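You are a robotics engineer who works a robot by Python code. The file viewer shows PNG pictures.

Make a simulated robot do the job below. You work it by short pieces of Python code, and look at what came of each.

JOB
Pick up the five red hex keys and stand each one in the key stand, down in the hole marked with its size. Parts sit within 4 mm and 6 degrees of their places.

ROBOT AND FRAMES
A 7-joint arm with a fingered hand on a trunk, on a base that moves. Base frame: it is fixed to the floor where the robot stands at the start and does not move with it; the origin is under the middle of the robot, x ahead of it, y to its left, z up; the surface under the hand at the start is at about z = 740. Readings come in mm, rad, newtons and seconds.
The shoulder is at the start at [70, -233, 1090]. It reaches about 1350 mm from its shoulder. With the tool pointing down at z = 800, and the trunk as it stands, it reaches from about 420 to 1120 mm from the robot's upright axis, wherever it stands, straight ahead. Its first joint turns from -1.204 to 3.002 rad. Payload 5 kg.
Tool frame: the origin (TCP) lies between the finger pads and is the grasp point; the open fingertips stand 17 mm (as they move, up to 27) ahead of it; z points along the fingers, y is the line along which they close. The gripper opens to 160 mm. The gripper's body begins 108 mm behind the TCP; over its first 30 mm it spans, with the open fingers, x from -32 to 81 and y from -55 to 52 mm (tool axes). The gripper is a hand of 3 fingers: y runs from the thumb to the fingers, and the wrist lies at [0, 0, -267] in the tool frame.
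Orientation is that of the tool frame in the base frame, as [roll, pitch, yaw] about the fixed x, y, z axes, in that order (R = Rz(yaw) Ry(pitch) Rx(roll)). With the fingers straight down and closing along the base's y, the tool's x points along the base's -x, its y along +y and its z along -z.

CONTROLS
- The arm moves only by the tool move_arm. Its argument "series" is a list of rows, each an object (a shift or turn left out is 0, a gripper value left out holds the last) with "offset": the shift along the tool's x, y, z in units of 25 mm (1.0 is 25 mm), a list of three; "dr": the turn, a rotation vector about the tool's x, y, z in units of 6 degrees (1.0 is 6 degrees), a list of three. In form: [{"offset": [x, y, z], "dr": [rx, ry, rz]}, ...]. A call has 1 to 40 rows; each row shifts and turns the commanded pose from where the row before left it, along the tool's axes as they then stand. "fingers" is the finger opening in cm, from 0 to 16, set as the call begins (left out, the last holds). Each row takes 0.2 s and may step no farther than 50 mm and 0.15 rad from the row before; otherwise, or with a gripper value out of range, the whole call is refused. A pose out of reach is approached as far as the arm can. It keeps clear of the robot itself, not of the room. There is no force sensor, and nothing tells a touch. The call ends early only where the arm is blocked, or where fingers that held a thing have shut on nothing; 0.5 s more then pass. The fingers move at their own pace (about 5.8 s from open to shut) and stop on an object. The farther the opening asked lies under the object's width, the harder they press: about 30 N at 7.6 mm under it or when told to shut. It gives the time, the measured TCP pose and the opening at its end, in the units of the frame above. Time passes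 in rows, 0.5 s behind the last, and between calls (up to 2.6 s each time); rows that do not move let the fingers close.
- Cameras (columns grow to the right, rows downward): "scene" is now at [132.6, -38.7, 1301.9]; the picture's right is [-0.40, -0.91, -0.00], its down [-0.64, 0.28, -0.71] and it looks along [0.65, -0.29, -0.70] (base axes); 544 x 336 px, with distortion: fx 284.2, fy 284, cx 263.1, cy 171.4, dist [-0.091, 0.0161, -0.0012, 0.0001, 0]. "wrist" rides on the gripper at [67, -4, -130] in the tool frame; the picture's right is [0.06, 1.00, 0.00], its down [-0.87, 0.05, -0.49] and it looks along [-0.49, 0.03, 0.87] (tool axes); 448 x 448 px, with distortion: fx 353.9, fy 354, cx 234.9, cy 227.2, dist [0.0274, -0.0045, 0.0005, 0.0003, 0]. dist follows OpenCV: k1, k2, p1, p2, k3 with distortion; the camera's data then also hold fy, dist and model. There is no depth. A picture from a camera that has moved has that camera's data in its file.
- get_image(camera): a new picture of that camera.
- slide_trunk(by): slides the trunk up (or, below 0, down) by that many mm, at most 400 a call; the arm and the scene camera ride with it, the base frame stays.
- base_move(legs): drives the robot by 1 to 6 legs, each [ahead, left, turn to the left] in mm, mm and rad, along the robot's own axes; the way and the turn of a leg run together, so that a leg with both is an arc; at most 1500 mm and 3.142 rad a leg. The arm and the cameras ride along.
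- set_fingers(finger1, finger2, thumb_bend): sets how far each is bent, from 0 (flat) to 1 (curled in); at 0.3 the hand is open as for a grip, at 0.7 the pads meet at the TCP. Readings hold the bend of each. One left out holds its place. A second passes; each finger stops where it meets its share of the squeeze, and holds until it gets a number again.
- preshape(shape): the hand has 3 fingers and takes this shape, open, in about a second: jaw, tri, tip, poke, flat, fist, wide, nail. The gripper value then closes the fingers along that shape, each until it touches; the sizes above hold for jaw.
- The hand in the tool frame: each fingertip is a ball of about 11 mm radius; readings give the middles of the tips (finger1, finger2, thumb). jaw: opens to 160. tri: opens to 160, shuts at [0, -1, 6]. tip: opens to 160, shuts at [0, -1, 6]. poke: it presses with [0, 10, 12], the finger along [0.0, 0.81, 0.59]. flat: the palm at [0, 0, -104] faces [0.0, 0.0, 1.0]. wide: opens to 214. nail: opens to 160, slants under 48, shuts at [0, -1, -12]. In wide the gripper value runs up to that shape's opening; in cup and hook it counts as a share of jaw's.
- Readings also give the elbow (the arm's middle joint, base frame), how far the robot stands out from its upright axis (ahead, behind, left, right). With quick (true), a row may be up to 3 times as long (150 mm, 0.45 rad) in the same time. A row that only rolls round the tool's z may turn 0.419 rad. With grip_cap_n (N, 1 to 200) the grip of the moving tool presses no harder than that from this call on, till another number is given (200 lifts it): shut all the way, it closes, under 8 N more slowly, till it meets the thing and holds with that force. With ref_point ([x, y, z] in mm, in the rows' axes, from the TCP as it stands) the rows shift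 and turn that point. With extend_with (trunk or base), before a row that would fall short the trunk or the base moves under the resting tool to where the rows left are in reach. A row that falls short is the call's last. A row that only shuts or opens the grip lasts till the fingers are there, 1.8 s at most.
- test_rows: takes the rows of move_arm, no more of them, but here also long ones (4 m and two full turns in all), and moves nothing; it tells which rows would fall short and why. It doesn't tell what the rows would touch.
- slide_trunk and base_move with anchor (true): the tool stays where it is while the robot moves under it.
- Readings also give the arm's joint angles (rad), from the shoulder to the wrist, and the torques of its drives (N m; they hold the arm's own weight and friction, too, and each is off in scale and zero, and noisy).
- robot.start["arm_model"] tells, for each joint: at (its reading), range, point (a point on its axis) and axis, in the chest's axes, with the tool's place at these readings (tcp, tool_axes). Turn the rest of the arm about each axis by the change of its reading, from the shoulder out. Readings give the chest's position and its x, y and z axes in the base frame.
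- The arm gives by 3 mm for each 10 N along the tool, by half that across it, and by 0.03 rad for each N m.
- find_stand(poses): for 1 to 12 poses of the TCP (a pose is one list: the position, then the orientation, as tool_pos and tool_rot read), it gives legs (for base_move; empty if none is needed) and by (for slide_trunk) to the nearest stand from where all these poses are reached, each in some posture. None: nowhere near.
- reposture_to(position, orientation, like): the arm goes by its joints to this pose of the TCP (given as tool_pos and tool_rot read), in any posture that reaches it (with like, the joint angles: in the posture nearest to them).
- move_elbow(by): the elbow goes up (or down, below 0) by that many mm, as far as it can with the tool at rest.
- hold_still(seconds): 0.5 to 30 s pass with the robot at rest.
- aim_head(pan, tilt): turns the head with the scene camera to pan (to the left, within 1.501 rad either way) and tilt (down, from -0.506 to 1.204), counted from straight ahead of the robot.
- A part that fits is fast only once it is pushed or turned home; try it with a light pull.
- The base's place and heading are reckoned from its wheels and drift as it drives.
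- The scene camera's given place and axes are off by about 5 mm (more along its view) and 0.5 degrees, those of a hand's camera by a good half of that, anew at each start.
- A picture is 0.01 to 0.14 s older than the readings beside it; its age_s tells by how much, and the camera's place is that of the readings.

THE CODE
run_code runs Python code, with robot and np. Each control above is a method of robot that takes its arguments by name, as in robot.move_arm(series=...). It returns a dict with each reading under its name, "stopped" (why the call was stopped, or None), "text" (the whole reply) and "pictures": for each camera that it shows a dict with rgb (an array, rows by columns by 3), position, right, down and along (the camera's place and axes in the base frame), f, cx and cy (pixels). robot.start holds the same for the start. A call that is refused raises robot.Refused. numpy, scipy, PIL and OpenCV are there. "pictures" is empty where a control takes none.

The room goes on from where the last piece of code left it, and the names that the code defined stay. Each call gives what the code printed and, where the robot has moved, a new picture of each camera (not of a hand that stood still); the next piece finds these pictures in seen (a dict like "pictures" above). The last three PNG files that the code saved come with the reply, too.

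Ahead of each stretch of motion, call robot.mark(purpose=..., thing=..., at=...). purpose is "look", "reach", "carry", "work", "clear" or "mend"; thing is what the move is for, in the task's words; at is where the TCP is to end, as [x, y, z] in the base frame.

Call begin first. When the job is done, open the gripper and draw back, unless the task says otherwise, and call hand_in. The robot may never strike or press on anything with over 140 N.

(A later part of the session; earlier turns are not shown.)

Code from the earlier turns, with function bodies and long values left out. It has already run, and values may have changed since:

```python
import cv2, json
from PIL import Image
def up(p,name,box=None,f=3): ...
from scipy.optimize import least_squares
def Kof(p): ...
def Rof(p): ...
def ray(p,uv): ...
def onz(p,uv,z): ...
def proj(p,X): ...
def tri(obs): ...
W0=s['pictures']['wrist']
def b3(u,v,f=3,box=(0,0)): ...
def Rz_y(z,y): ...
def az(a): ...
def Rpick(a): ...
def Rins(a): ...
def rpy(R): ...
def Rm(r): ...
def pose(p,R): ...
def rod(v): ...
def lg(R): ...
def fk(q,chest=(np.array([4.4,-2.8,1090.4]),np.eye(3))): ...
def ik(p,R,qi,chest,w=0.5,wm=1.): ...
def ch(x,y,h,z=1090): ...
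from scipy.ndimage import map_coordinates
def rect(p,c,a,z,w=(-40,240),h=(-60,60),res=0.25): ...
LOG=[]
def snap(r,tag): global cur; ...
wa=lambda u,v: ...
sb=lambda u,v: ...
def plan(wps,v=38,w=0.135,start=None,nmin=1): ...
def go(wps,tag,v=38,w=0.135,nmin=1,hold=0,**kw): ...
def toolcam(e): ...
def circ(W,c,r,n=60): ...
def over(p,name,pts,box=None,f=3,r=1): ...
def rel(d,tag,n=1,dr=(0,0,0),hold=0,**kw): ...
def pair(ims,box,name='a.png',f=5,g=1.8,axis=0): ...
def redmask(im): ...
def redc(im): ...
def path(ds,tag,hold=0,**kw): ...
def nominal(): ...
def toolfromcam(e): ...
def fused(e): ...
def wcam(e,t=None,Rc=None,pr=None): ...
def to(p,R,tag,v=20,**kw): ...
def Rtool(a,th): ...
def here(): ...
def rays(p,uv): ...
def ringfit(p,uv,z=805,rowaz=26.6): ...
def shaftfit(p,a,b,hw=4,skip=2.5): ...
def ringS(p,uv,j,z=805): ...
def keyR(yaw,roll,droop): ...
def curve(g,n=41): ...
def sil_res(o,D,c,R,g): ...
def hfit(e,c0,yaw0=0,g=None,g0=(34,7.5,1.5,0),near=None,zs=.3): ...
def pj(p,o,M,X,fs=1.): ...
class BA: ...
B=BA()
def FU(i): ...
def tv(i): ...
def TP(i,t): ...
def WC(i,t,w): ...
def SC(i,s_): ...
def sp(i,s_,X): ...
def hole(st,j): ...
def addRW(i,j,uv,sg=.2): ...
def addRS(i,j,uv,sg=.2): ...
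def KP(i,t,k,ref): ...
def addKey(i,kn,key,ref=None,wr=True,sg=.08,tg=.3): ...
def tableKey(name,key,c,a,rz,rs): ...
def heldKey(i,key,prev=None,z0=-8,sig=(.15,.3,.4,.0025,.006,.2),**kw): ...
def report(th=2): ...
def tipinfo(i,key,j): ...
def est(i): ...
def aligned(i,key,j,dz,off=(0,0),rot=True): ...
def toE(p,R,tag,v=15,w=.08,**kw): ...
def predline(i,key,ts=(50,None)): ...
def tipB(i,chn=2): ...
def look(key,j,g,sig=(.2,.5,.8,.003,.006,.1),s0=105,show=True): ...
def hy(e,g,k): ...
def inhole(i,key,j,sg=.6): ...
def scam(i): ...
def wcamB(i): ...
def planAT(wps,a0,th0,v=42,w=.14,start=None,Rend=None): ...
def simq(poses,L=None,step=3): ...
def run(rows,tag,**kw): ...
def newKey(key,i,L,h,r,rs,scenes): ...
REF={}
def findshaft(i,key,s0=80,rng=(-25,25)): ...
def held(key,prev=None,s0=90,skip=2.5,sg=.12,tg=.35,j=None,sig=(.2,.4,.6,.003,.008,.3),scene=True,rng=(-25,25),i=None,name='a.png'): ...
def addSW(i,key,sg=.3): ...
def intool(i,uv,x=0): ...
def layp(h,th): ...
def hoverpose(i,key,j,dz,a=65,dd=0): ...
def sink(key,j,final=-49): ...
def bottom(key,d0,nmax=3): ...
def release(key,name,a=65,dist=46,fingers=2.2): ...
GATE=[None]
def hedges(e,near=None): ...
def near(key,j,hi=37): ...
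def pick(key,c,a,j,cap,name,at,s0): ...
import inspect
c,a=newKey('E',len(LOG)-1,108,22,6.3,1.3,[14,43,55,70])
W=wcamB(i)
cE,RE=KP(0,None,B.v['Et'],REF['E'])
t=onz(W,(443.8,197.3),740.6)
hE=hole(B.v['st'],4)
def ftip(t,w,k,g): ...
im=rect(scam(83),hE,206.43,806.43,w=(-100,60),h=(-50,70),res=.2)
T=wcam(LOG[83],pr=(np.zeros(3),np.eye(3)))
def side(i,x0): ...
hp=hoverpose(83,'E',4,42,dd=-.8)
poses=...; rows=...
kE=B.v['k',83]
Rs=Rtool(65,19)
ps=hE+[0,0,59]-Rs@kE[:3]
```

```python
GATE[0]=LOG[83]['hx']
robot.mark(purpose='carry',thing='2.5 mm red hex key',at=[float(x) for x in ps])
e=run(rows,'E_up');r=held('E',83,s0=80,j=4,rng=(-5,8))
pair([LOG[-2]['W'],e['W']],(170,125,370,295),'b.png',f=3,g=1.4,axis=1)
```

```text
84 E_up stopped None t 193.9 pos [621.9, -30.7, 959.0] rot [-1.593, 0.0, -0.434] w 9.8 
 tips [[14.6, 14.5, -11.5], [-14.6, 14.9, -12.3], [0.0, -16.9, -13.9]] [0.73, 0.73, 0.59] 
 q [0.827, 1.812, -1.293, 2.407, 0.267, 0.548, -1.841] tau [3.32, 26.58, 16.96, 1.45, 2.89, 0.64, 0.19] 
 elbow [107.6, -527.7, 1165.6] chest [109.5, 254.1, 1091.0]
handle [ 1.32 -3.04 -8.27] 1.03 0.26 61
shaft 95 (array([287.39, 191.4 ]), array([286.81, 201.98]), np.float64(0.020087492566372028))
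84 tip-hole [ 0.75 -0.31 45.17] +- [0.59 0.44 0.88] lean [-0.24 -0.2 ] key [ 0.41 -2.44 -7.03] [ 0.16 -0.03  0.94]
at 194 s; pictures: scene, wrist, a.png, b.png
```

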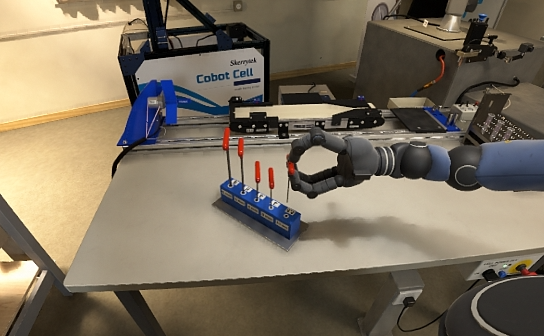

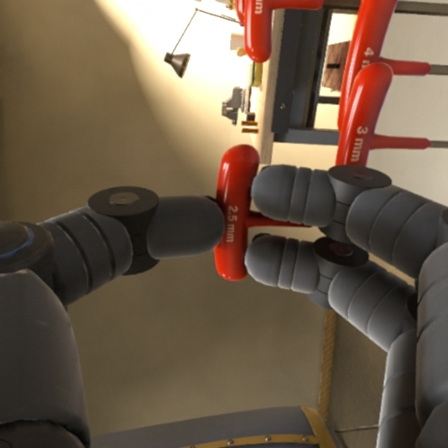

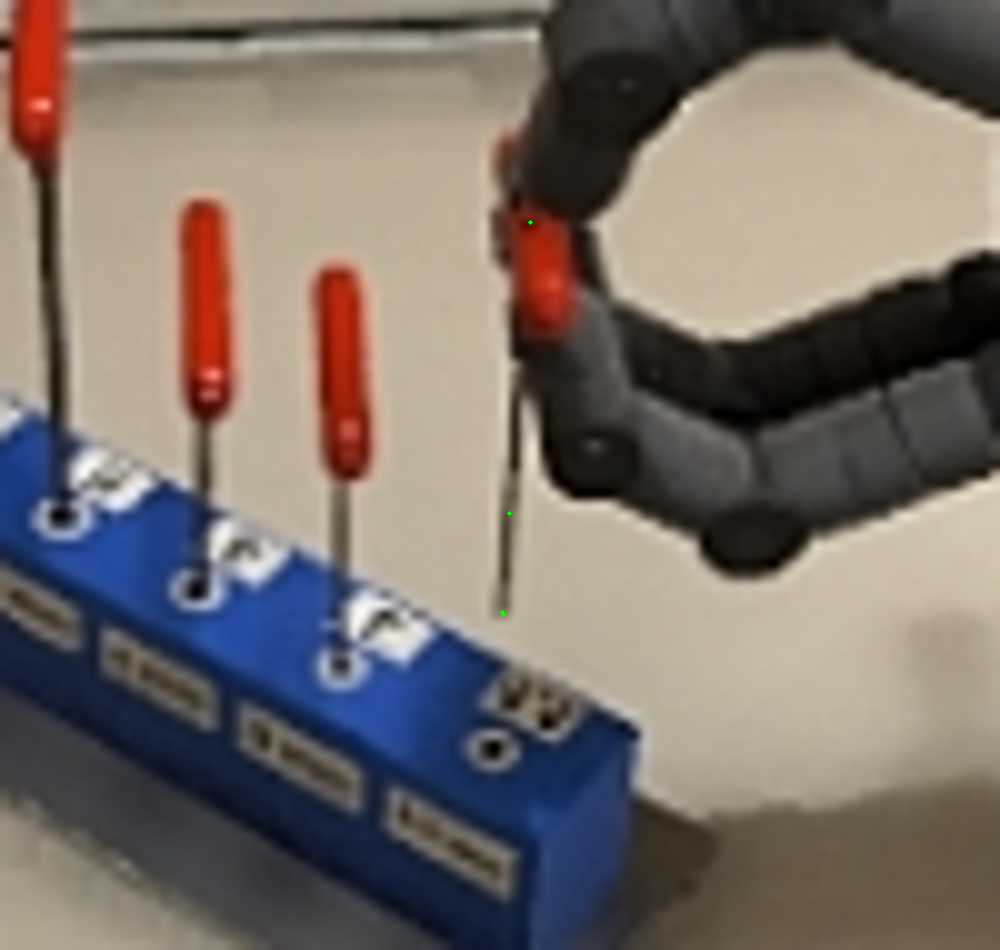

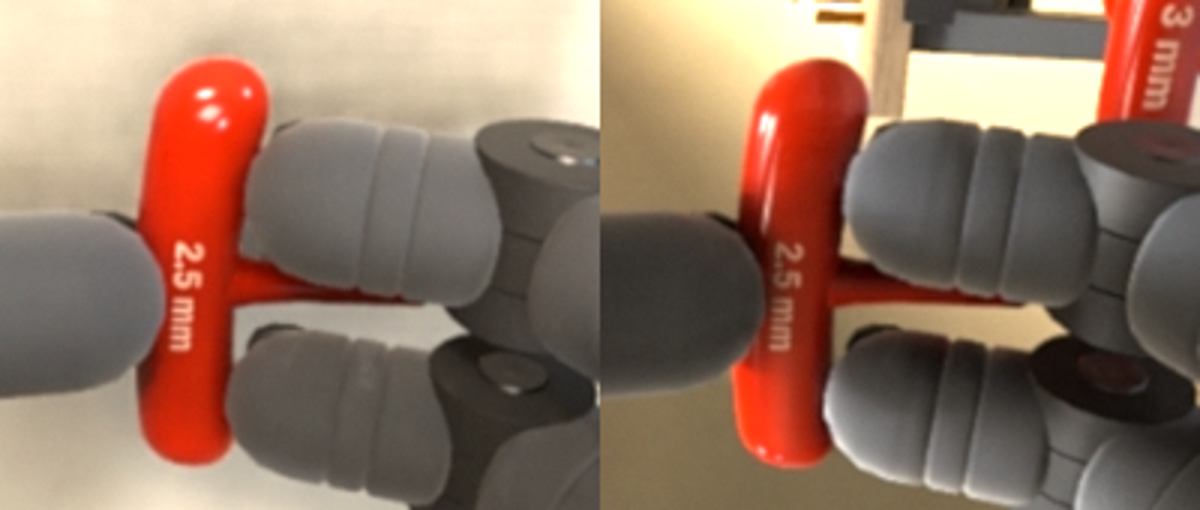

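```python
d=np.array([0,0,4.5])-r[:3]
e=path([d*f for f in (.15,.3,.3,.17,.08)],'E_al',grip_cap_n=7);r=near('E',4)
print(fused(e)[0]-fused(LOG[-2])[0],d)
```

```text
85 E_al stopped None t 195.3 pos [618.3, -29.9, 916.6] rot [-1.593, 0.002, -0.436] w 8.0 
 tips [[15.2, 14.2, -12.1], [-15.2, 13.8, -12.1], [0.5, -17.4, -12.8]] [0.73, 0.73, 0.59] 
 q [0.778, 1.778, -1.342, 2.386, 0.29, 0.553, -1.923] tau [3.82, 28.16, 17.21, 2.93, 2.84, 0.71, 0.25] 
 elbow [124.2, -532.5, 1151.1] chest [109.4, 254.0, 1091.0]
 cam [ 625.1 -176.1  924.6] [  67.89   -5.26 -129.8 ]
handle [-0.09 -3.37 -5.18] 0.48
no shaft
85 tip-hole [-2.36  0.25  2.52] +- [1.56 3.1  0.95] lean [-0.31 -0.2 ] key [ 0.42 -2.62 -7.  ] [0.16 0.   0.96]
85 tip-hole [-2.39  0.18  2.34] +- [1.57 3.1  0.97] lean [-0.31 -0.21] key [ 0.41 -2.43 -7.05] [ 0.16 -0.02  0.94]
[ -2.94   0.59 -42.83] [ -0.75   0.31 -40.67]
at 195 s; pictures: scene, wrist, a.png, b.png
```

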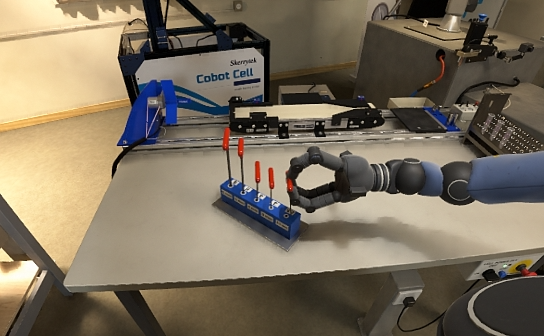

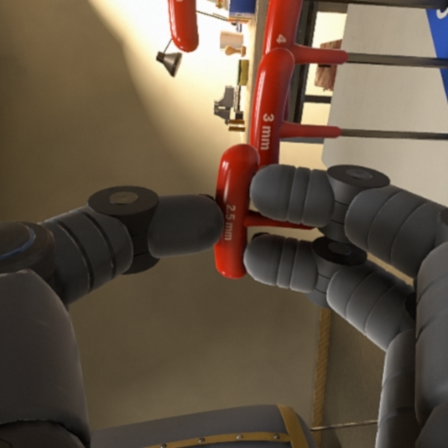

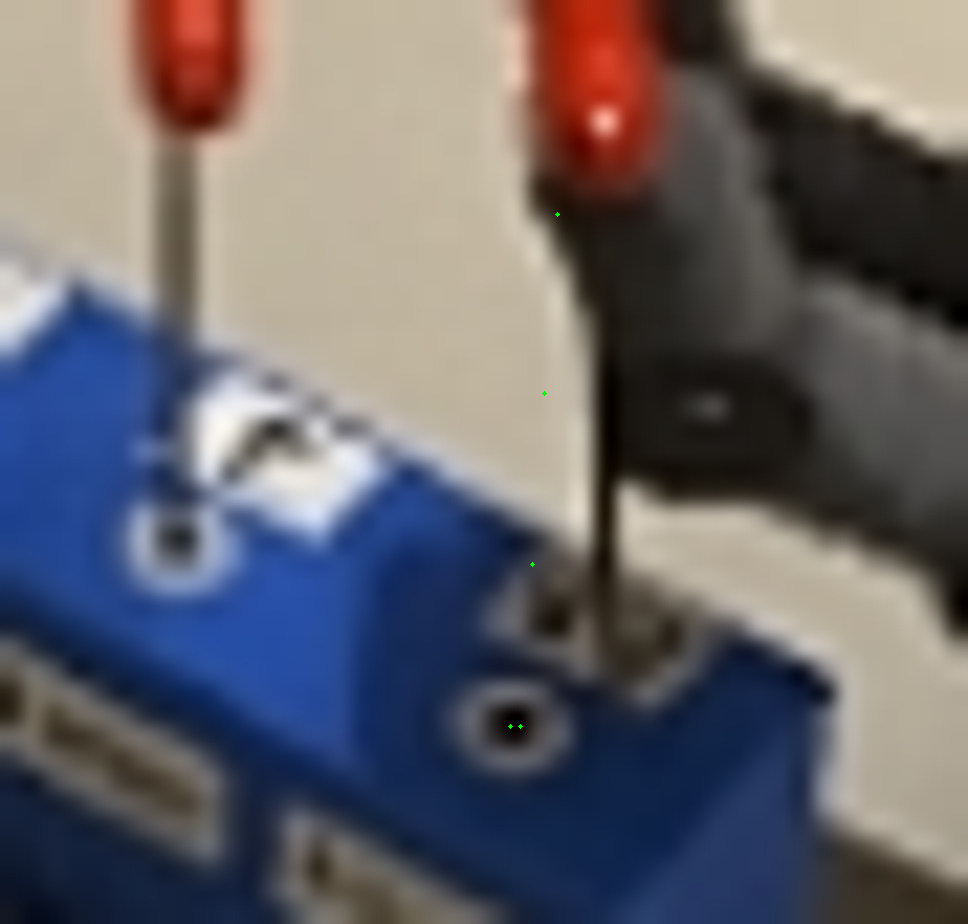

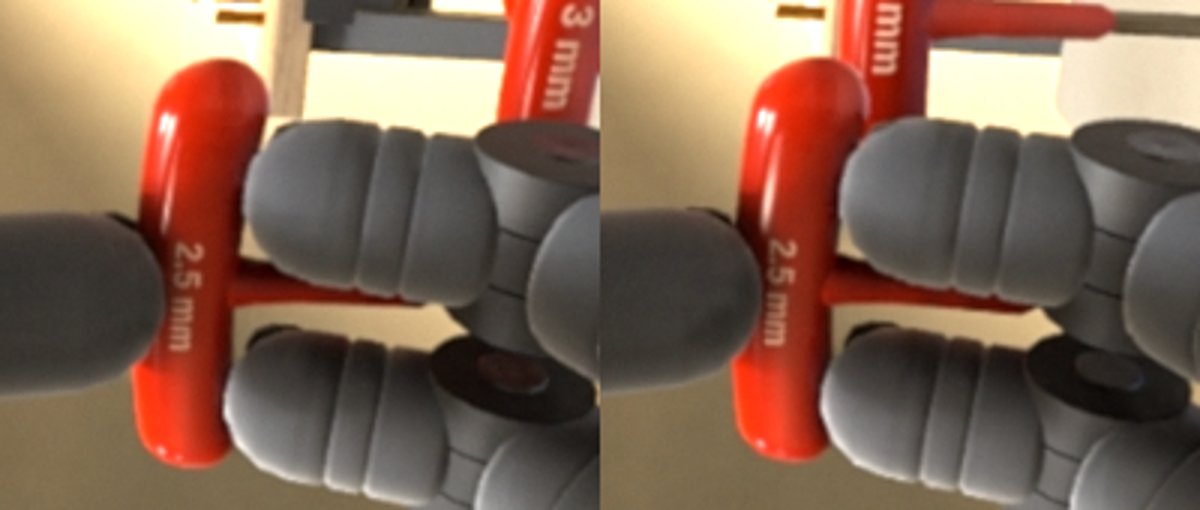

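```python
def grab(cam,n=6):
    out=[robot.get_image(camera=cam) for _ in range(n)]
    return np.mean([o['pictures'][cam]['rgb'].astype(float) for o in out],0),out[-1]
def zoom(im,box,f,g=1.):
    a=np.clip(im[box[1]:box[3],box[0]:box[2]].astype(np.float32),0,255);a=cv2.resize(a,None,fx=f,fy=f,interpolation=cv2.INTER_CUBIC)
    return (255*(np.clip(a,0,255)/255)**(1/g)).astype(np.uint8)
Sm,o=grab('scene');Wm,o2=grab('wrist',3);print(o['text'][:600])
Image.fromarray(np.hstack([zoom(LOG[84]['S']['rgb'],(272,180,304,226),18,1.6),zoom(Sm,(272,180,304,226),18,1.6)])).save('a.png')
Image.fromarray(np.hstack([zoom(x,(190,135,330,290),4,1.5) for x in (LOG[84]['W']['rgb'],LOG[85]['W']['rgb'],Wm)])).save('b.png')
```

```text
taken
at 195 s; pictures: a.png, b.png
```

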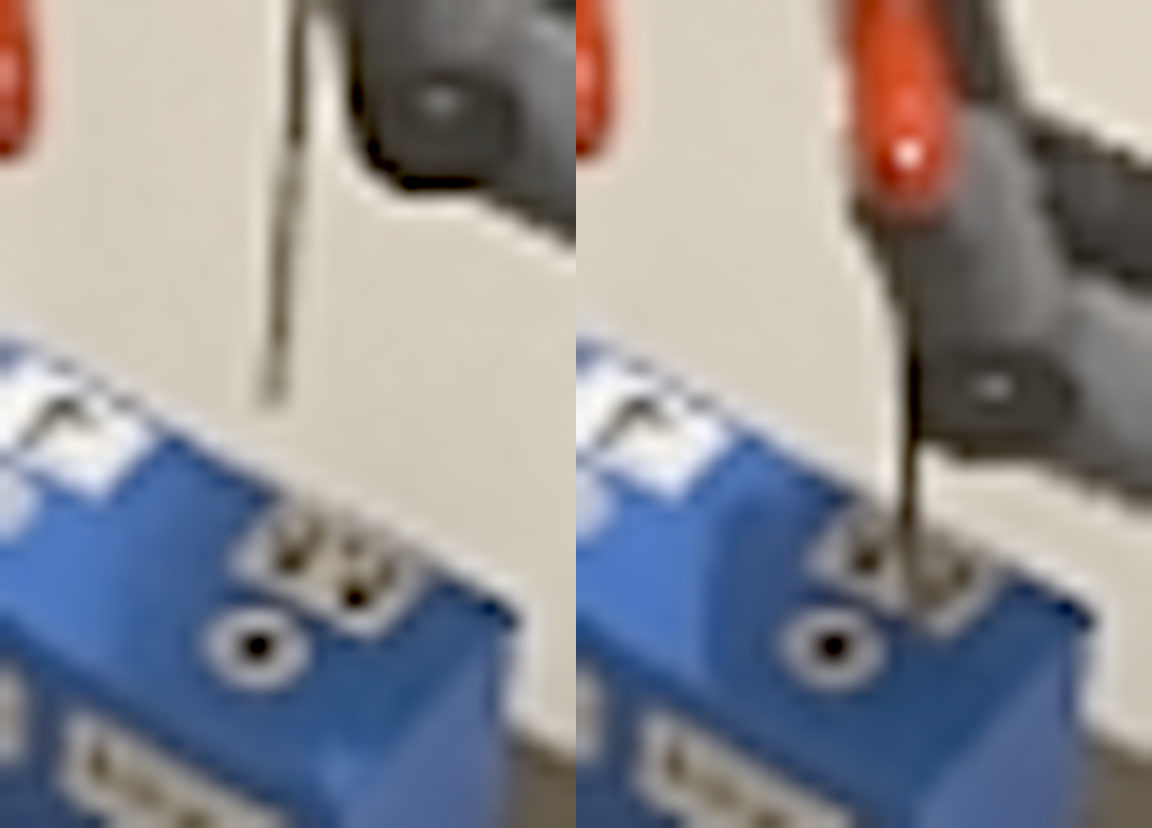

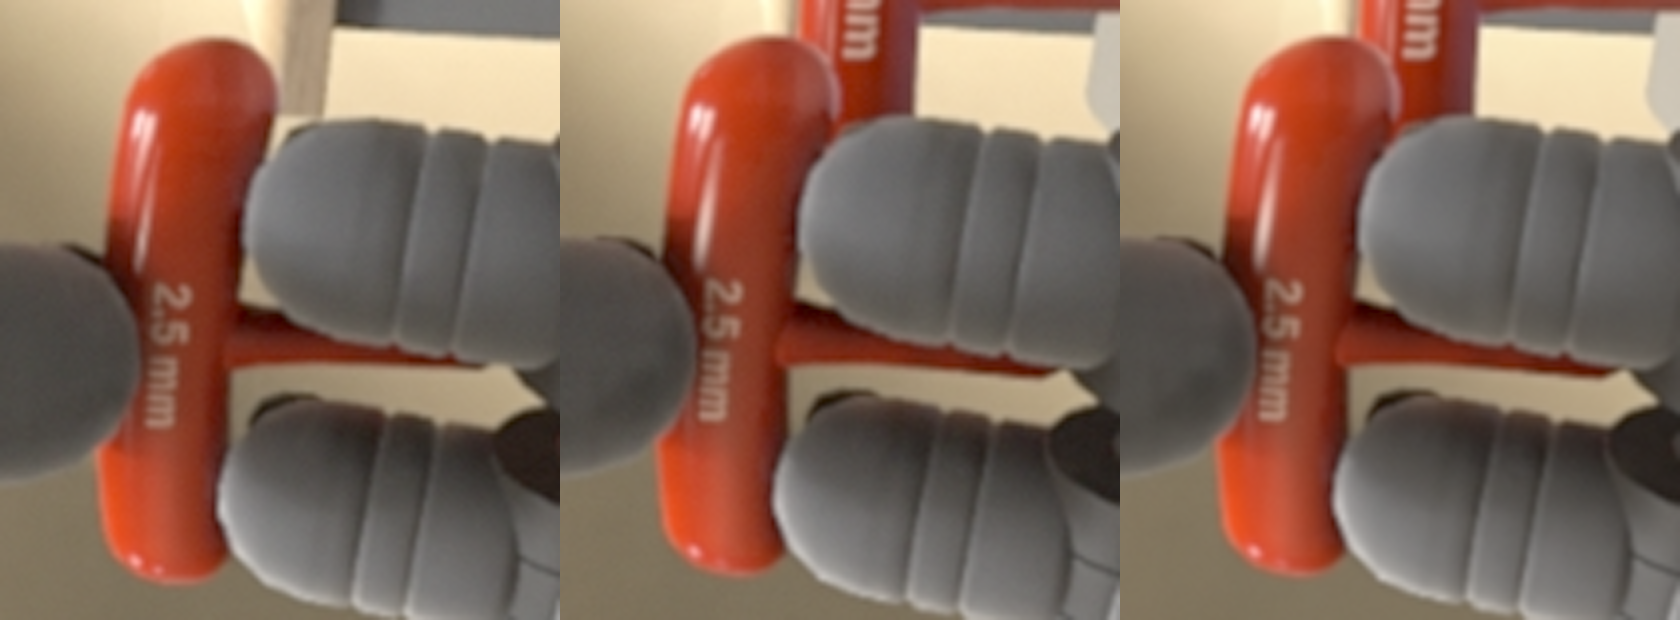

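```python
np.set_printoptions(linewidth=200)
G1=Sm@[.3,.5,.2];G0=LOG[84]['S']['rgb'].astype(float)@[.3,.5,.2];G00=np.mean([LOG[i]['S']['rgb'].astype(float)@[.3,.5,.2] for i in (80,81,82,83)],0)
print('   ',np.arange(282,297))
for v in range(198,220):print(v,G1[v,282:297].round().astype(int),G0[v,282:297].round().astype(int))
i=85
for dz in (-7,-5.5):
  for ang in (-3,-4,-5):
    k=B.v['k',i].copy();k[2]=dz;k[1]=-2.9;k[5]=np.radians(ang);c_,R_=KP(i,B.v['t',i],k,None);print(dz,ang,sp(i,B.v['s'],[c_+R_[:,1]*s for s in (70,80,90,110.7)]).ravel(),c_+R_[:,1]*110.7-hole(B.v['st'],4))
print(sp(84,B.v['s'],hole(B.v['st'],4)),sp(85,B.v['s'],hole(B.v['st'],4)),[ringS(LOG[n]['S'],[285.8,215.5],4)[0] for n in (83,84,85)])
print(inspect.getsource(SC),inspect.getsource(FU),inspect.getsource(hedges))
```

```text
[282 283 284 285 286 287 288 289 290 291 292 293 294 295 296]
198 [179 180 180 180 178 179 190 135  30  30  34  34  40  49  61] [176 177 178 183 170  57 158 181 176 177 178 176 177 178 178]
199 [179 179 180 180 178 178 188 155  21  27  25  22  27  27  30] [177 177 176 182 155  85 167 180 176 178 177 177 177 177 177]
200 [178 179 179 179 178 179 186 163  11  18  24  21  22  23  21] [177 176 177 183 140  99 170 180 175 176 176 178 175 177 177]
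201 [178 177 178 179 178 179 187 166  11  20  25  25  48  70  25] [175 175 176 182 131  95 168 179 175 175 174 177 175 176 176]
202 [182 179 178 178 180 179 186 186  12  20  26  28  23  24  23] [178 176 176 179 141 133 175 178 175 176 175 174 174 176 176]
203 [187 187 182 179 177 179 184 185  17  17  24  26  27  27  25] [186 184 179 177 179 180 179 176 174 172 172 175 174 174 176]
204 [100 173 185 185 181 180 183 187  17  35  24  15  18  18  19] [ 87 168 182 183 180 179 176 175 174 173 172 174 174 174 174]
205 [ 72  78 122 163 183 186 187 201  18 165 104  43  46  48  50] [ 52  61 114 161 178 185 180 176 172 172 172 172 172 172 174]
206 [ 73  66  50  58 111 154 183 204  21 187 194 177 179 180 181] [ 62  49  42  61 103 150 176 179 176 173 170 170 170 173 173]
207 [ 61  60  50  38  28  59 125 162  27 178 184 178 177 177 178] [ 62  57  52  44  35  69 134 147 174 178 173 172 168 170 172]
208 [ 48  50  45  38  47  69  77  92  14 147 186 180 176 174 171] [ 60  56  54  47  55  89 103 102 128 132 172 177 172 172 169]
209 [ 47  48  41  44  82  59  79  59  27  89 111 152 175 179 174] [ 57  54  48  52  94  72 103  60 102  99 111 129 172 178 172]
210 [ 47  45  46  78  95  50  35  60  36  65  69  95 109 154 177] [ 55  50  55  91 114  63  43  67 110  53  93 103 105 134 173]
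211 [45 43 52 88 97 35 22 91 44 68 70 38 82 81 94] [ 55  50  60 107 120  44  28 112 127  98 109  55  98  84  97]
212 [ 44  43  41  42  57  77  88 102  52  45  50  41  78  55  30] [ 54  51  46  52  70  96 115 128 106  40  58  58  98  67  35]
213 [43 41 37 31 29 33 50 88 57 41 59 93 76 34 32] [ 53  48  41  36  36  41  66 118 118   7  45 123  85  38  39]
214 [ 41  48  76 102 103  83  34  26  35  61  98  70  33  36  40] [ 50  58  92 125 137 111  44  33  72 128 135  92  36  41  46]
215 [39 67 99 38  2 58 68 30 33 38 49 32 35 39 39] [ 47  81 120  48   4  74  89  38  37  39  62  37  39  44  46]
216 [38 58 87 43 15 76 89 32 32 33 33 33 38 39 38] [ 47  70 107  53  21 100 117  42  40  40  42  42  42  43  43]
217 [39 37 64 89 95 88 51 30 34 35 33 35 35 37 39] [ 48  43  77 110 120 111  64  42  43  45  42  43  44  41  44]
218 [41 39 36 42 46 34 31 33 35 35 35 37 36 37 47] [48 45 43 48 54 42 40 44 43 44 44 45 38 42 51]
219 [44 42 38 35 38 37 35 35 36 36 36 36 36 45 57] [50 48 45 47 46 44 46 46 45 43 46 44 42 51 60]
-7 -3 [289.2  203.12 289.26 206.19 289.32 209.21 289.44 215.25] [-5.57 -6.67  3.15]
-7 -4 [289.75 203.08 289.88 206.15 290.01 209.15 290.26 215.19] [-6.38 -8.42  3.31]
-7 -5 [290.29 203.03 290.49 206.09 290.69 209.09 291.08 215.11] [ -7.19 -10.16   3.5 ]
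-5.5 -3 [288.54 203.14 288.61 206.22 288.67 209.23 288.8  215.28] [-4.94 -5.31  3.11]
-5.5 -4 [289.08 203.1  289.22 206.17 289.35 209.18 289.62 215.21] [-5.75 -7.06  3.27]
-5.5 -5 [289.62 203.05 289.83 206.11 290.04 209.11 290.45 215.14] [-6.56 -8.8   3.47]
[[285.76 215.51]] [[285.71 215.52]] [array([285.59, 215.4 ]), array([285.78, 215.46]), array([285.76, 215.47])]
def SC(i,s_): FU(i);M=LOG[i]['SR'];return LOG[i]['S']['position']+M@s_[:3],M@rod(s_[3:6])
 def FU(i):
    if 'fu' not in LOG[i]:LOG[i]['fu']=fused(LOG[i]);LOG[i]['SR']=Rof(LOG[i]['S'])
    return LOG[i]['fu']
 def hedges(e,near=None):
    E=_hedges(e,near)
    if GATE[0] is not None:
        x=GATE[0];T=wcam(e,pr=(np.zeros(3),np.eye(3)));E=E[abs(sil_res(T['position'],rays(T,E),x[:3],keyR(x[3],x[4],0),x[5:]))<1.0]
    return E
at 195 s; pictures: none, as the robot has not moved
```

```python
def manual(i,pts,sg=.1):
    def f2(t,s_,k):
        c,R=KP(i,t,k,None);u=sp(i,s_,[c+R[:,1]*70,c+R[:,1]*110]);return np.array([(u[0,0]+(u[1,0]-u[0,0])*(v-u[0,1])/(u[1,1]-u[0,1])-uu)/s for uu,v,s in pts])
    B.F['sh',i]=([('t',i),'s',('k',i)],f2)
i=85
B.F['walk',i]=([('k',i),('k',i-1)],lambda a,b:(a-b-[0,-.45,1.,0,0,0])/np.array([.2,.3,.6,.004,.008,.3]))
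manual(85,[(290.05,206,.1),(290.3,213.5,.3)]);B.solve(3);r=tipinfo(85,'E',4)
print(LOG[84]['hx'][:4],LOG[85]['hx'][:4])
for n in range(14,len(LOG)):
    e=LOG[n]
    if abs(e['R'][2,2])<.3 and abs(LOG[n-1]['R'][2,2])<.3:
        act=fused(e)[0]-fused(LOG[n-1])[0]
        d=e['d'] if 'd' in e else (e['goal'][0]-fused(LOG[n-1])[0] if 'goal' in e else None)
        if d is not None:print(n,e['tag'],'cmd',np.round(d,1),'err',np.round(act-d,1))
```

```text
85 tip-hole [-6.66 -9.08  3.37] +- [0.8  0.56 0.97] lean [-2.69 -5.29] key [ 0.47 -2.88 -6.34] [ 0.17 -0.01 -4.68]
[ 1.32 -3.04 -8.27  0.02] [-0.09 -3.37 -5.18  0.01]
15 A_al cmd [ -1.2  -1.  -16.3] err [ 0.1 -1.5 -0.9]
21 A_in4 cmd [  0   0 -30] err [-0.1  1.4 -0.6]
22 A_in5 cmd [ 0.4  0.  -4.5] err [0.2 0.  0.2]
23 A_in5 cmd [ 0.4  0.  -4.5] err [ 1.  -0.3 -0.7]
44 D_al cmd [ -3.8   1.6 -41.8] err [-1.5 -0.1  0.8]
45 D_al2 cmd [ 0.3 -2.6 -3.7] err [0.5 0.6 0.4]
46 D_in1 cmd [ 0.   0.  -4.4] err [-0.9 -0.1 -0.2]
47 D_in2 cmd [ 1.9  3.5 -5.7] err [ 0.3 -0.8  0.5]
48 D_in3 cmd [ -0.2   0.7 -41. ] err [ 0.2  0.5 -0.2]
49 D_bot cmd [ 0.   0.  -3.3] err [0.6 0.1 1.2]
50 D_rel cmd [-19.4 -41.7   0.6] err [-0.5 -0.1 -0.8]
58 B_al cmd [ -1.1   1.4 -41.3] err [ 1.7  0.4 -1.3]
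59 B_al2 cmd [-0.8  1.2 -1.4] err [-0.5 -0.3 -0.5]
60 B_in1 cmd [ 0  0 -4] err [-0.4  0.2  0.5]
61 B_in2 cmd [ 0.1 -1.1 -5.7] err [ 0.1 -1.5  0.6]
62 B_in3 cmd [ -0.1   1.4 -41.2] err [ 1.6 -0.6  0.2]
63 B_bot cmd [ 0.   0.  -3.3] err [0.  0.9 0.1]
64 B_bot cmd [ 0.   0.  -3.3] err [-1.   0.7  2.2]
65 B_rel cmd [-19.4 -41.7   0.6] err [ 0.9 -0.7 -2.7]
72 C_al cmd [ -0.7   1.  -43.3] err [ 1.3  0.  -3.1]
73 C_al2 cmd [-2.4  0.2  0.4] err [-0.5 -0.2  1.8]
74 C_al3 cmd [ 0.6  1.2 -0.8] err [ 0.8  0.4 -2.3]
75 C_in1 cmd [ 0.   0.3 -4. ] err [-0.9 -0.3  0.8]
76 C_in2 cmd [ 1.  -1.6 -4.8] err [ 0.5 -1.1  0.9]
77 C_in3 cmd [ -0.4   1.2 -41.5] err [-1.4  2.1  0.4]
78 C_bot cmd [ 0.   0.  -3.3] err [ 0.8 -0.9  0.5]
79 C_rel cmd [-19.4 -41.7   0.6] err [-0.4  0.6 -1.4]
85 E_al cmd [ -0.7   0.3 -40.7] err [-2.2  0.3 -2.2]
at 195 s; pictures: none, as the robot has not moved
```

```python
def wline(i,j,z0,z1,im=None):
    W=wcamB(i);h=hole(B.v['st'],j);a,b=proj(W,np.array([h+[0,0,z1],h+[0,0,z0]]));G=(LOG[i]['W']['rgb'] if im is None else im).astype(float)@[.3,.5,.2];us=np.arange(int(a[0]),int(min(b[0],445)));cs=[]
    for u in us:
        v0=a[1]+(b[1]-a[1])*(u-a[0])/(b[0]-a[0]);vs=np.arange(v0-11,v0+11,.1);g=map_coordinates(G,[vs,vs*0+u],order=1);m=g.argmin();out=[]
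        for sgn,bg in((-1,g[:20].mean()),(1,g[-20:].mean())):
            idx=np.arange(0,m) if sgn<0 else np.arange(len(g)-1,m,-1);th=bg-.4*(bg-g[m]);w=np.nonzero(g[idx]<th)[0];out.append(vs[idx[w[0]]] if len(w) else np.nan)
        cs.append(np.mean(out))
    cs=np.array(cs);ok=np.isfinite(cs);us=us[ok];cs=cs[ok];r=least_squares(lambda x:x[0]+x[1]*(us-us.mean())-cs,[cs.mean(),0],loss='soft_l1',f_scale=.1)
    uh,vh=np.ravel(proj(W,h));v=r.x[0]+r.x[1]*(uh-us.mean());dist=(h-W['position'])@W['along']
    return (us.mean(),*r.x),(v-vh)*dist/354,r.fun.std(),(us.min(),us.max(),round(uh))
for i,j,z0,z1 in((74,2,20,55),(75,2,20,55),(76,2,20,55),(77,2,15,55),(77,1,22,90),(62,1,20,90),(85,3,10,58),(85,2,15,55)):
    try:print(i,j,wline(i,j,z0,z1))
    except Exception as ex:print(i,j,ex)
```

```text
code102:8: RuntimeWarning: Mean of empty slice.
  cs=np.array(cs);ok=np.isfinite(cs);us=us[ok];cs=cs[ok];r=least_squares(lambda x:x[0]+x[1]*(us-us.mean())-cs,[cs.mean(),0],loss='soft_l1',f_scale=.1)
numpy/_core/_methods.py:144: RuntimeWarning: invalid value encountered in scalar divide
  ret = ret.dtype.type(ret / rcount)
74 2 Initial guess is outside of provided bounds
75 2 ((np.float64(441.5), np.float64(141.79661408852866), np.float64(0.06305590940555587)), np.float64(-0.06974376818842684), np.float64(0.02145502047846195), (np.int64(439), np.int64(444), 561))
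76 2 ((np.float64(436.5), np.float64(142.79516089815752), np.float64(0.0670004075862545)), np.float64(0.12476952810271967), np.float64(0.04277359022319886), (np.int64(429), np.int64(444), 551))
77 2 ((np.float64(385.5), np.float64(134.51012977575039), np.float64(0.05950639728535108)), np.float64(0.09715155756574041), np.float64(0.06725509250833045), (np.int64(341), np.int64(430), 465))
77 1 ((np.float64(341.7142857142857), np.float64(57.4420139701046), np.float64(0.06526835247182604)), np.float64(0.5403767033277145), np.float64(3.13230821808526), (np.int64(274), np.int64(402), 449))
62 1 ((np.float64(327.0), np.float64(139.00596772846006), np.float64(0.07630863999458817)), np.float64(-1.0608913734834704), np.float64(1.538268980926423), (np.int64(250), np.int64(404), 449))
85 3 ((np.float64(400.0), np.float64(134.59050956520366), np.float64(0.03980206577480431)), np.float64(1.0307772063914493), np.float64(0.08432069530445598), (np.int64(356), np.int64(444), 483))
85 2 ((np.float64(392.0), np.float64(59.93087162418957), np.float64(0.054774399468226494)), np.float64(0.8514844220328186), np.float64(0.061842485732562937), (np.int64(353), np.int64(431), 462))
at 195 s; pictures: none, as the robot has not moved
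```

```python
def addWL(i,j,z0,z1,sg=.6):
    l,off,sd,rg=wline(i,j,z0,z1);print(' wl',j,round(off,2),round(sd,2),rg)
    if sd>.3:return
    def f(t,w,st):
        u,v=pj(W0,*WC(i,t,w),np.array([hole(st,j)]))[0];return np.array([(l[1]+l[2]*(u-l[0])-v-.15)/sg])
    B.F['wl',i,j]=([('t',i),'w','st'],f)
addWL(85,3,10,58);addWL(85,2,15,55);B.solve(3);r=tipinfo(85,'E',4)
d=np.array([0,0,2.3])-r[:3];print(d)
e=path([d*.35,d*.4,d*.25],'E_al2');r=near('E',4)
Sm2,o=grab('scene');G2=Sm2@[.3,.5,.2]
print('   ',np.arange(280,295))
for v in range(200,220):print(v,G2[v,280:295].round().astype(int),G1[v,280:295].round().astype(int))
```

```text
wl 3 1.03 0.08 (np.int64(356), np.int64(444), 483)
 wl 2 0.85 0.06 (np.int64(353), np.int64(431), 462)
85 tip-hole [-6.09 -9.45  3.27] +- [0.69 0.5  0.97] lean [-2.74 -5.4 ] key [ 0.52 -2.86 -6.37] [ 0.18 -0.01 -4.8 ]
[ 6.09  9.45 -0.97]
86 E_al2 stopped None t 196.2 pos [625.3, -22.0, 915.9] rot [-1.593, 0.0, -0.436] w 8.0 
 tips [[15.2, 14.2, -12.1], [-15.2, 13.8, -12.1], [0.5, -17.4, -12.8]] [0.73, 0.73, 0.59] 
 q [0.78, 1.756, -1.332, 2.388, 0.276, 0.529, -1.925] tau [5.05, 28.07, 16.51, 3.74, 2.99, 0.77, 0.16] 
 elbow [131.9, -532.6, 1145.0] chest [109.6, 254.0, 1091.0]
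 cam [ 631.5 -168.1  923.4] [  67.32   -4.62 -129.95]
handle [-0.25 -3.38 -4.93] 0.44
no shaft
86 tip-hole [ 0.2  -1.33  2.36] +- [1.63 3.11 1.02] lean [-2.71 -5.33] key [ 0.48 -2.87 -6.51] [ 0.18  0.02 -4.72]
86 tip-hole [ 0.25 -1.33  2.33] +- [1.64 3.11 1.07] lean [-2.71 -5.34] key [ 0.52 -2.84 -6.45] [ 0.18 -0.01 -4.73]
    [280 281 282 283 284 285 286 287 288 289 290 291 292 293 294]
200 [178 177 179 186 157  60  20  25  25  26  24  25  24  25  39] [179 178 178 179 179 179 178 179 186 163  11  18  24  21  22]
201 [181 177 178 184 166  66  18  25  31  32  27  26  25  23  32] [183 178 178 177 178 179 178 179 187 166  11  20  25  25  48]
202 [184 184 182 183 171  69  16  24  27  27  26  26  27  24  30] [184 185 182 179 178 178 180 179 186 186  12  20  26  28  23]
203 [117 159 187 191 179  73  15  22  27  28  27  26  27  25  29] [129 161 187 187 182 179 177 179 184 185  17  17  24  26  27]
204 [124  60  92 164 178  82  31  27  16  17  17  18  21  25  34] [134  64 100 173 185 185 181 180 183 187  17  35  24  15  18]
205 [ 68  73  72  83 116  73 119 120  61  48  45  48  54  47  32] [ 72  75  72  78 122 163 183 186 187 201  18 165 104  43  46]
206 [ 73  79  75  67  57  44  92 152 192 199 186 183 166 123  73] [ 76  77  73  66  50  58 111 154 183 204  21 187 194 177 179]
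207 [ 60  59  54  52  47  46  31  61 120 144 169 174 172 170 162] [ 71  61  61  60  50  38  28  59 125 162  27 178 184 178 177]
208 [ 40  37  38  38  36  38  44  69  80  82 113 127 170 171 177] [ 56  46  48  50  45  38  47  69  77  92  14 147 186 180 176]
209 [ 38  39  39  37  35  34  64  57  86  48  78  84 111 126 174] [ 48  46  47  48  41  44  82  59  79  59  27  89 111 152 175]
210 [38 39 39 37 45 47 68 52 37 57 82 40 85 89 98] [ 46  47  47  45  46  78  95  50  35  60  36  65  69  95 109]
211 [ 39  38  38  36  50  49  50  56  25  90 105  82  89  44  81] [46 46 45 43 52 88 97 35 22 91 44 68 70 38 82]
212 [ 38  38  37  36  38  31  38  83  95 104  93  31  45  45  79] [ 45  45  44  43  41  42  57  77  88 102  52  45  50  41  78]
213 [ 37  36  36  33  33  21  13  29  51  96 100   6  42 101  70] [44 45 43 41 37 31 29 33 50 88 57 41 59 93 76]
214 [ 36  36  34  31  61  83  58  78  35  26  60 106 114  79  32] [ 44  44  41  48  76 102 103  83  34  26  35  61  98  70  33]
215 [36 35 33 61 98 38  1 63 87 32 30 34 53 31 36] [45 43 39 67 99 38  2 58 68 30 33 38 49 32 35]
216 [35 35 33 52 84 42 15 80 95 35 33 35 34 36 37] [44 42 38 58 87 43 15 76 89 32 32 33 33 33 38]
217 [35 35 34 30 61 89 96 94 57 32 36 36 36 38 37] [42 40 39 37 64 89 95 88 51 30 34 35 33 35 35]
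218 [38 37 37 34 32 39 45 34 31 35 36 38 38 38 36] [44 41 41 39 36 42 46 34 31 33 35 35 35 37 36]
219 [43 43 41 39 36 35 36 36 37 38 38 39 39 37 36] [43 44 44 42 38 35 38 37 35 35 36 36 36 36 36]
at 196 s; pictures: scene, wrist, a.png, b.png
```

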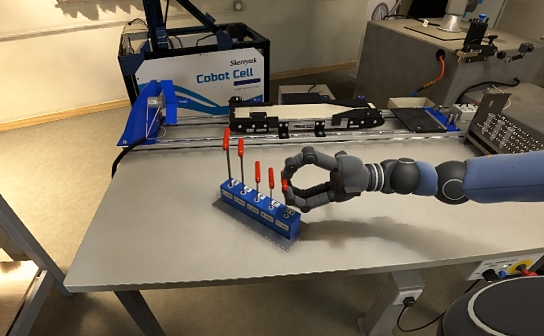

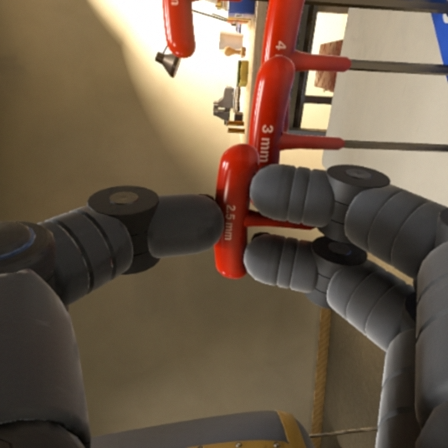

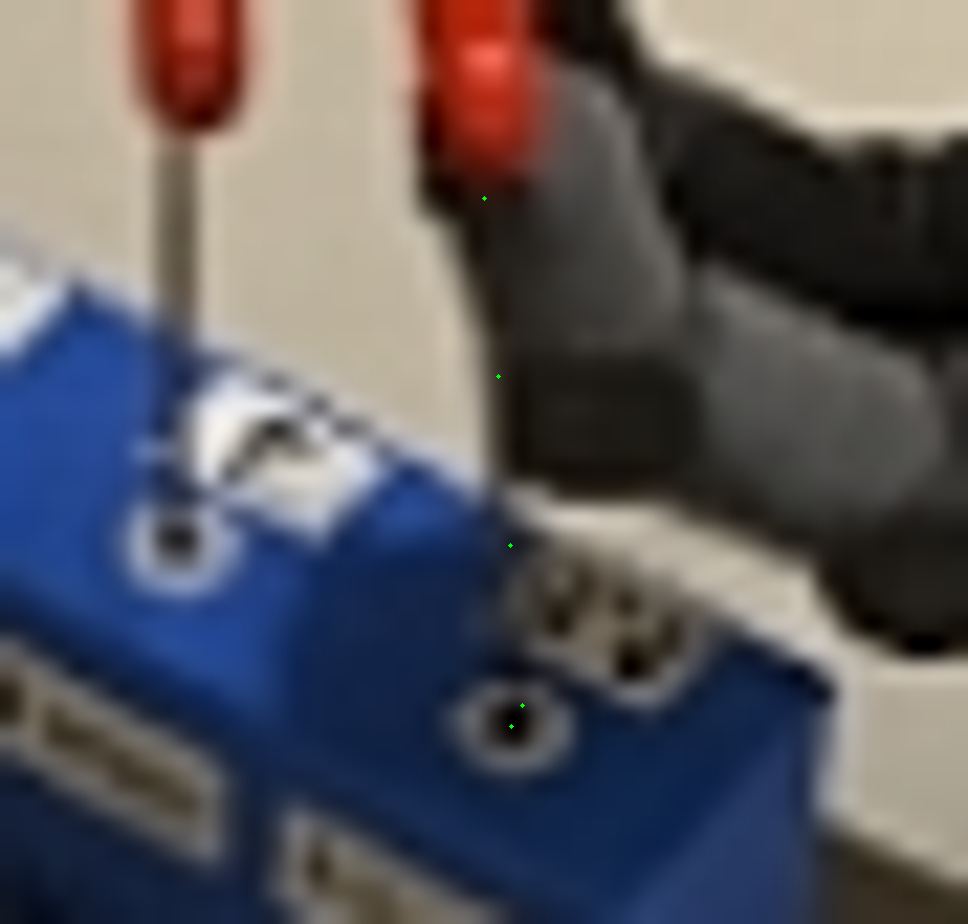

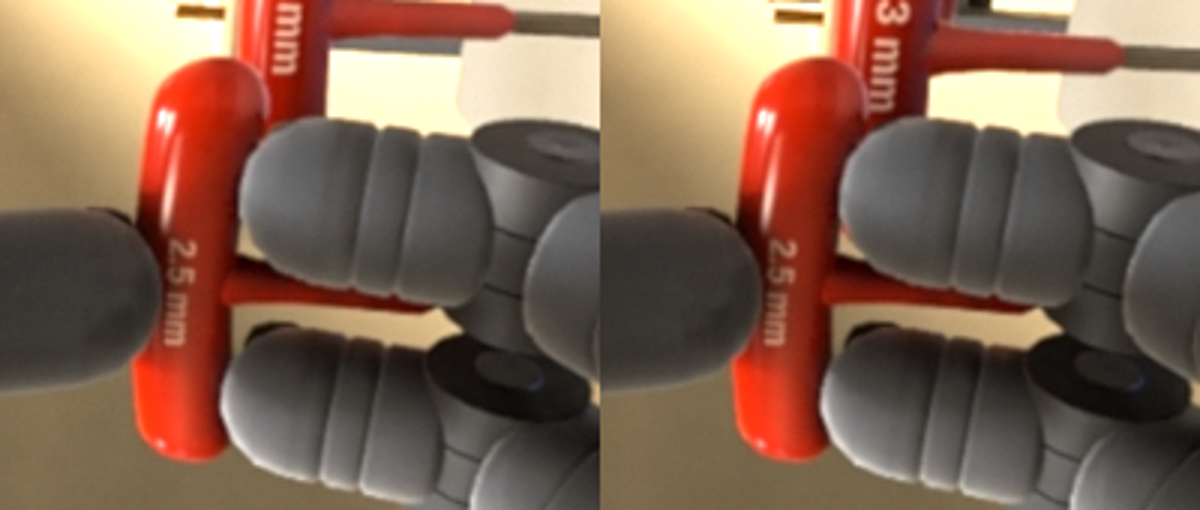

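```python
hc=ringS({'rgb':Sm2.astype(np.uint8),**{k:v for k,v in LOG[86]['S'].items() if k!='rgb'}},[285.8,215.5],4)[0];hp_=sp(86,B.v['s'],hole(B.v['st'],4))[0];print(hc,hp_)
sh=cv2.phaseCorrelate(G1[170:260,205:262].astype(np.float32),G2[170:260,205:262].astype(np.float32));print(sh)
M=np.eye(2,3,dtype=np.float32);print(cv2.findTransformECC(G1[170:260,205:270].astype(np.float32),G2[170:260,205:270].astype(np.float32),M,cv2.MOTION_TRANSLATION,(3,100,1e-7),None,3)[1][:,2])
du=hc[0]-hp_[0]
manual(86,[(285.38-du,203.5,.13),(285.95-du,214,.2)]);addWL(86,3,10,56);addWL(86,2,15,53);B.solve(3);r=tipinfo(86,'E',4);print(r[:3]@az(65),r[:3]@az(-25))
```

```text
[285.82 215.51] [285.76 215.51]
((0.03226930307565112, -0.02345821662638059), 0.9902807740370433)
[0.02 0.  ]
 wl 3 0.37 0.05 (np.int64(364), np.int64(444), 492)
 wl 2 0.04 0.08 (np.int64(360), np.int64(438), 470)
86 tip-hole [ 0.63 -0.88  2.29] +- [0.69 0.49 1.  ] lean [-2.56 -4.97] key [ 0.59 -2.84 -6.7 ] [ 0.2  -0.   -4.34]
-0.5329698892953195 0.9402683780560287
at 196 s; pictures: none, as the robot has not moved
```

```python
t0=LOG[-1]['r']['joint torques'][4]
e=path([[-.55,.7,-1.3],[0,0,-2.2],[0,0,-2.]],'E_in1');r=near('E',4);i=len(LOG)-1
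addWL(i,3,10,56);addWL(i,2,15,53);B.solve(2);r=tipinfo(i,'E',4)
Sm3,o=grab('scene');G3=Sm3@[.3,.5,.2]
print('   ',np.arange(280,295))
for v in range(200,220):print(v,G3[v,280:295].round().astype(int),G2[v,280:295].round().astype(int))
```

```text
87 E_in1 stopped None t 197.1 pos [625.0, -20.4, 911.3] rot [-1.593, 0.002, -0.436] w 8.0 
 tips [[15.2, 14.2, -12.1], [-15.2, 13.8, -12.1], [0.5, -17.4, -12.8]] [0.73, 0.73, 0.59] 
 q [0.775, 1.751, -1.337, 2.384, 0.278, 0.527, -1.936] tau [4.7, 27.56, 16.64, 2.83, 2.87, 0.76, 0.22] 
 elbow [133.4, -531.7, 1141.0] chest [109.5, 254.0, 1091.0]
 cam [ 631.7 -166.   919.1] [  67.55   -5.07 -129.29]
handle [-0.61 -3.4  -4.5 ] 0.36
no shaft
87 tip-hole [ 0.3   1.06 -2.07] +- [1.62 3.1  1.01] lean [-2.64 -4.9 ] key [ 0.52 -2.89 -6.8 ] [ 0.19  0.03 -4.29]
87 tip-hole [ 0.36  1.08 -2.15] +- [1.64 3.11 1.09] lean [-2.65 -4.9 ] key [ 0.58 -2.81 -6.74] [ 0.2 -0.  -4.3]
 wl 3 0.21 0.05 (np.int64(356), np.int64(444), 486)
 wl 2 0.07 0.09 (np.int64(352), np.int64(431), 464)
87 tip-hole [ 0.43  1.1  -2.14] +- [1.58 3.1  1.09] lean [-2.65 -4.9 ] key [ 0.59 -2.8  -6.74] [ 0.2 -0.  -4.3]
    [280 281 282 283 284 285 286 287 288 289 290 291 292 293 294]
200 [178 178 181 184  99  28  37  40  41  54  62  57  56  58  68] [178 177 179 186 157  60  20  25  25  26  24  25  24  25  39]
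201 [182 177 179 182  92  12  19  23  24  26  26  25  36  54  71] [181 177 178 184 166  66  18  25  31  32  27  26  25  23  32]
202 [185 184 183 192  99   8  19  25  26  27  25  26  24  30  68] [184 184 182 183 171  69  16  24  27  27  26  26  27  24  30]
203 [121 160 187 198 124  27  22  24  28  27  28  27  26  25  46] [117 159 187 191 179  73  15  22  27  28  27  26  27  25  29]
204 [128  62  91 169 123  29  22  22  28  27  28  29  26  24  39] [124  60  92 164 178  82  31  27  16  17  17  18  21  25  34]
205 [71 76 75 92 88 37 23 27 28 28 27 26 26 27 38] [ 68  73  72  83 116  73 119 120  61  48  45  48  54  47  32]
206 [74 79 76 72 68 38 24 24 25 21 20 22 25 33 39] [ 73  79  75  67  57  44  92 152 192 199 186 183 166 123  73]
207 [56 58 53 54 60 45 27 29 31 29 73 81 66 50 32] [ 60  59  54  52  47  46  31  61 120 144 169 174 172 170 162]
208 [ 38  37  36  36  47  41  41  58  63  53 114 122 141 125  82] [ 40  37  38  38  36  38  44  69  80  82 113 127 170 171 177]
209 [ 37  37  37  34  42  46  71  52  78  33  74  81 105 130 166] [ 38  39  39  37  35  34  64  57  86  48  78  84 111 126 174]
210 [ 38  37  38  35  34  41  76  51  34  51  77  36  77  84 101] [38 39 39 37 45 47 68 52 37 57 82 40 85 89 98]
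211 [39 38 37 35 42 46 74 34 17 81 91 73 81 37 70] [ 39  38  38  36  50  49  50  56  25  90 105  82  89  44  81]
212 [38 38 37 34 35 20 46 72 83 93 82 28 42 40 70] [ 38  38  37  36  38  31  38  83  95 104  93  31  45  45  79]
213 [37 37 35 34 31 10 20 31 46 86 89  4 36 92 62] [ 37  36  36  33  33  21  13  29  51  96 100   6  42 101  70]
214 [ 37  37  35  32  60  35  64  82  32  24  55  98 100  71  29] [ 36  36  34  31  61  83  58  78  35  26  60 106 114  79  32]
215 [37 36 33 60 98 37  1 60 81 29 27 31 48 28 30] [36 35 33 61 98 38  1 63 87 32 30 34 53 31 36]
216 [35 35 31 50 81 41 14 74 88 31 30 31 31 31 33] [35 35 33 52 84 42 15 80 95 35 33 35 34 36 37]
217 [34 33 33 30 57 83 87 87 53 30 32 33 33 34 33] [35 35 34 30 61 89 96 94 57 32 36 36 36 38 37]
218 [38 36 34 32 31 37 42 32 28 32 34 34 34 35 32] [38 37 37 34 32 39 45 34 31 35 36 38 38 38 36]
219 [42 42 39 36 34 33 33 33 35 35 35 35 35 34 34] [43 43 41 39 36 35 36 36 37 38 38 39 39 37 36]
at 197 s; pictures: scene, wrist, a.png, b.png
```

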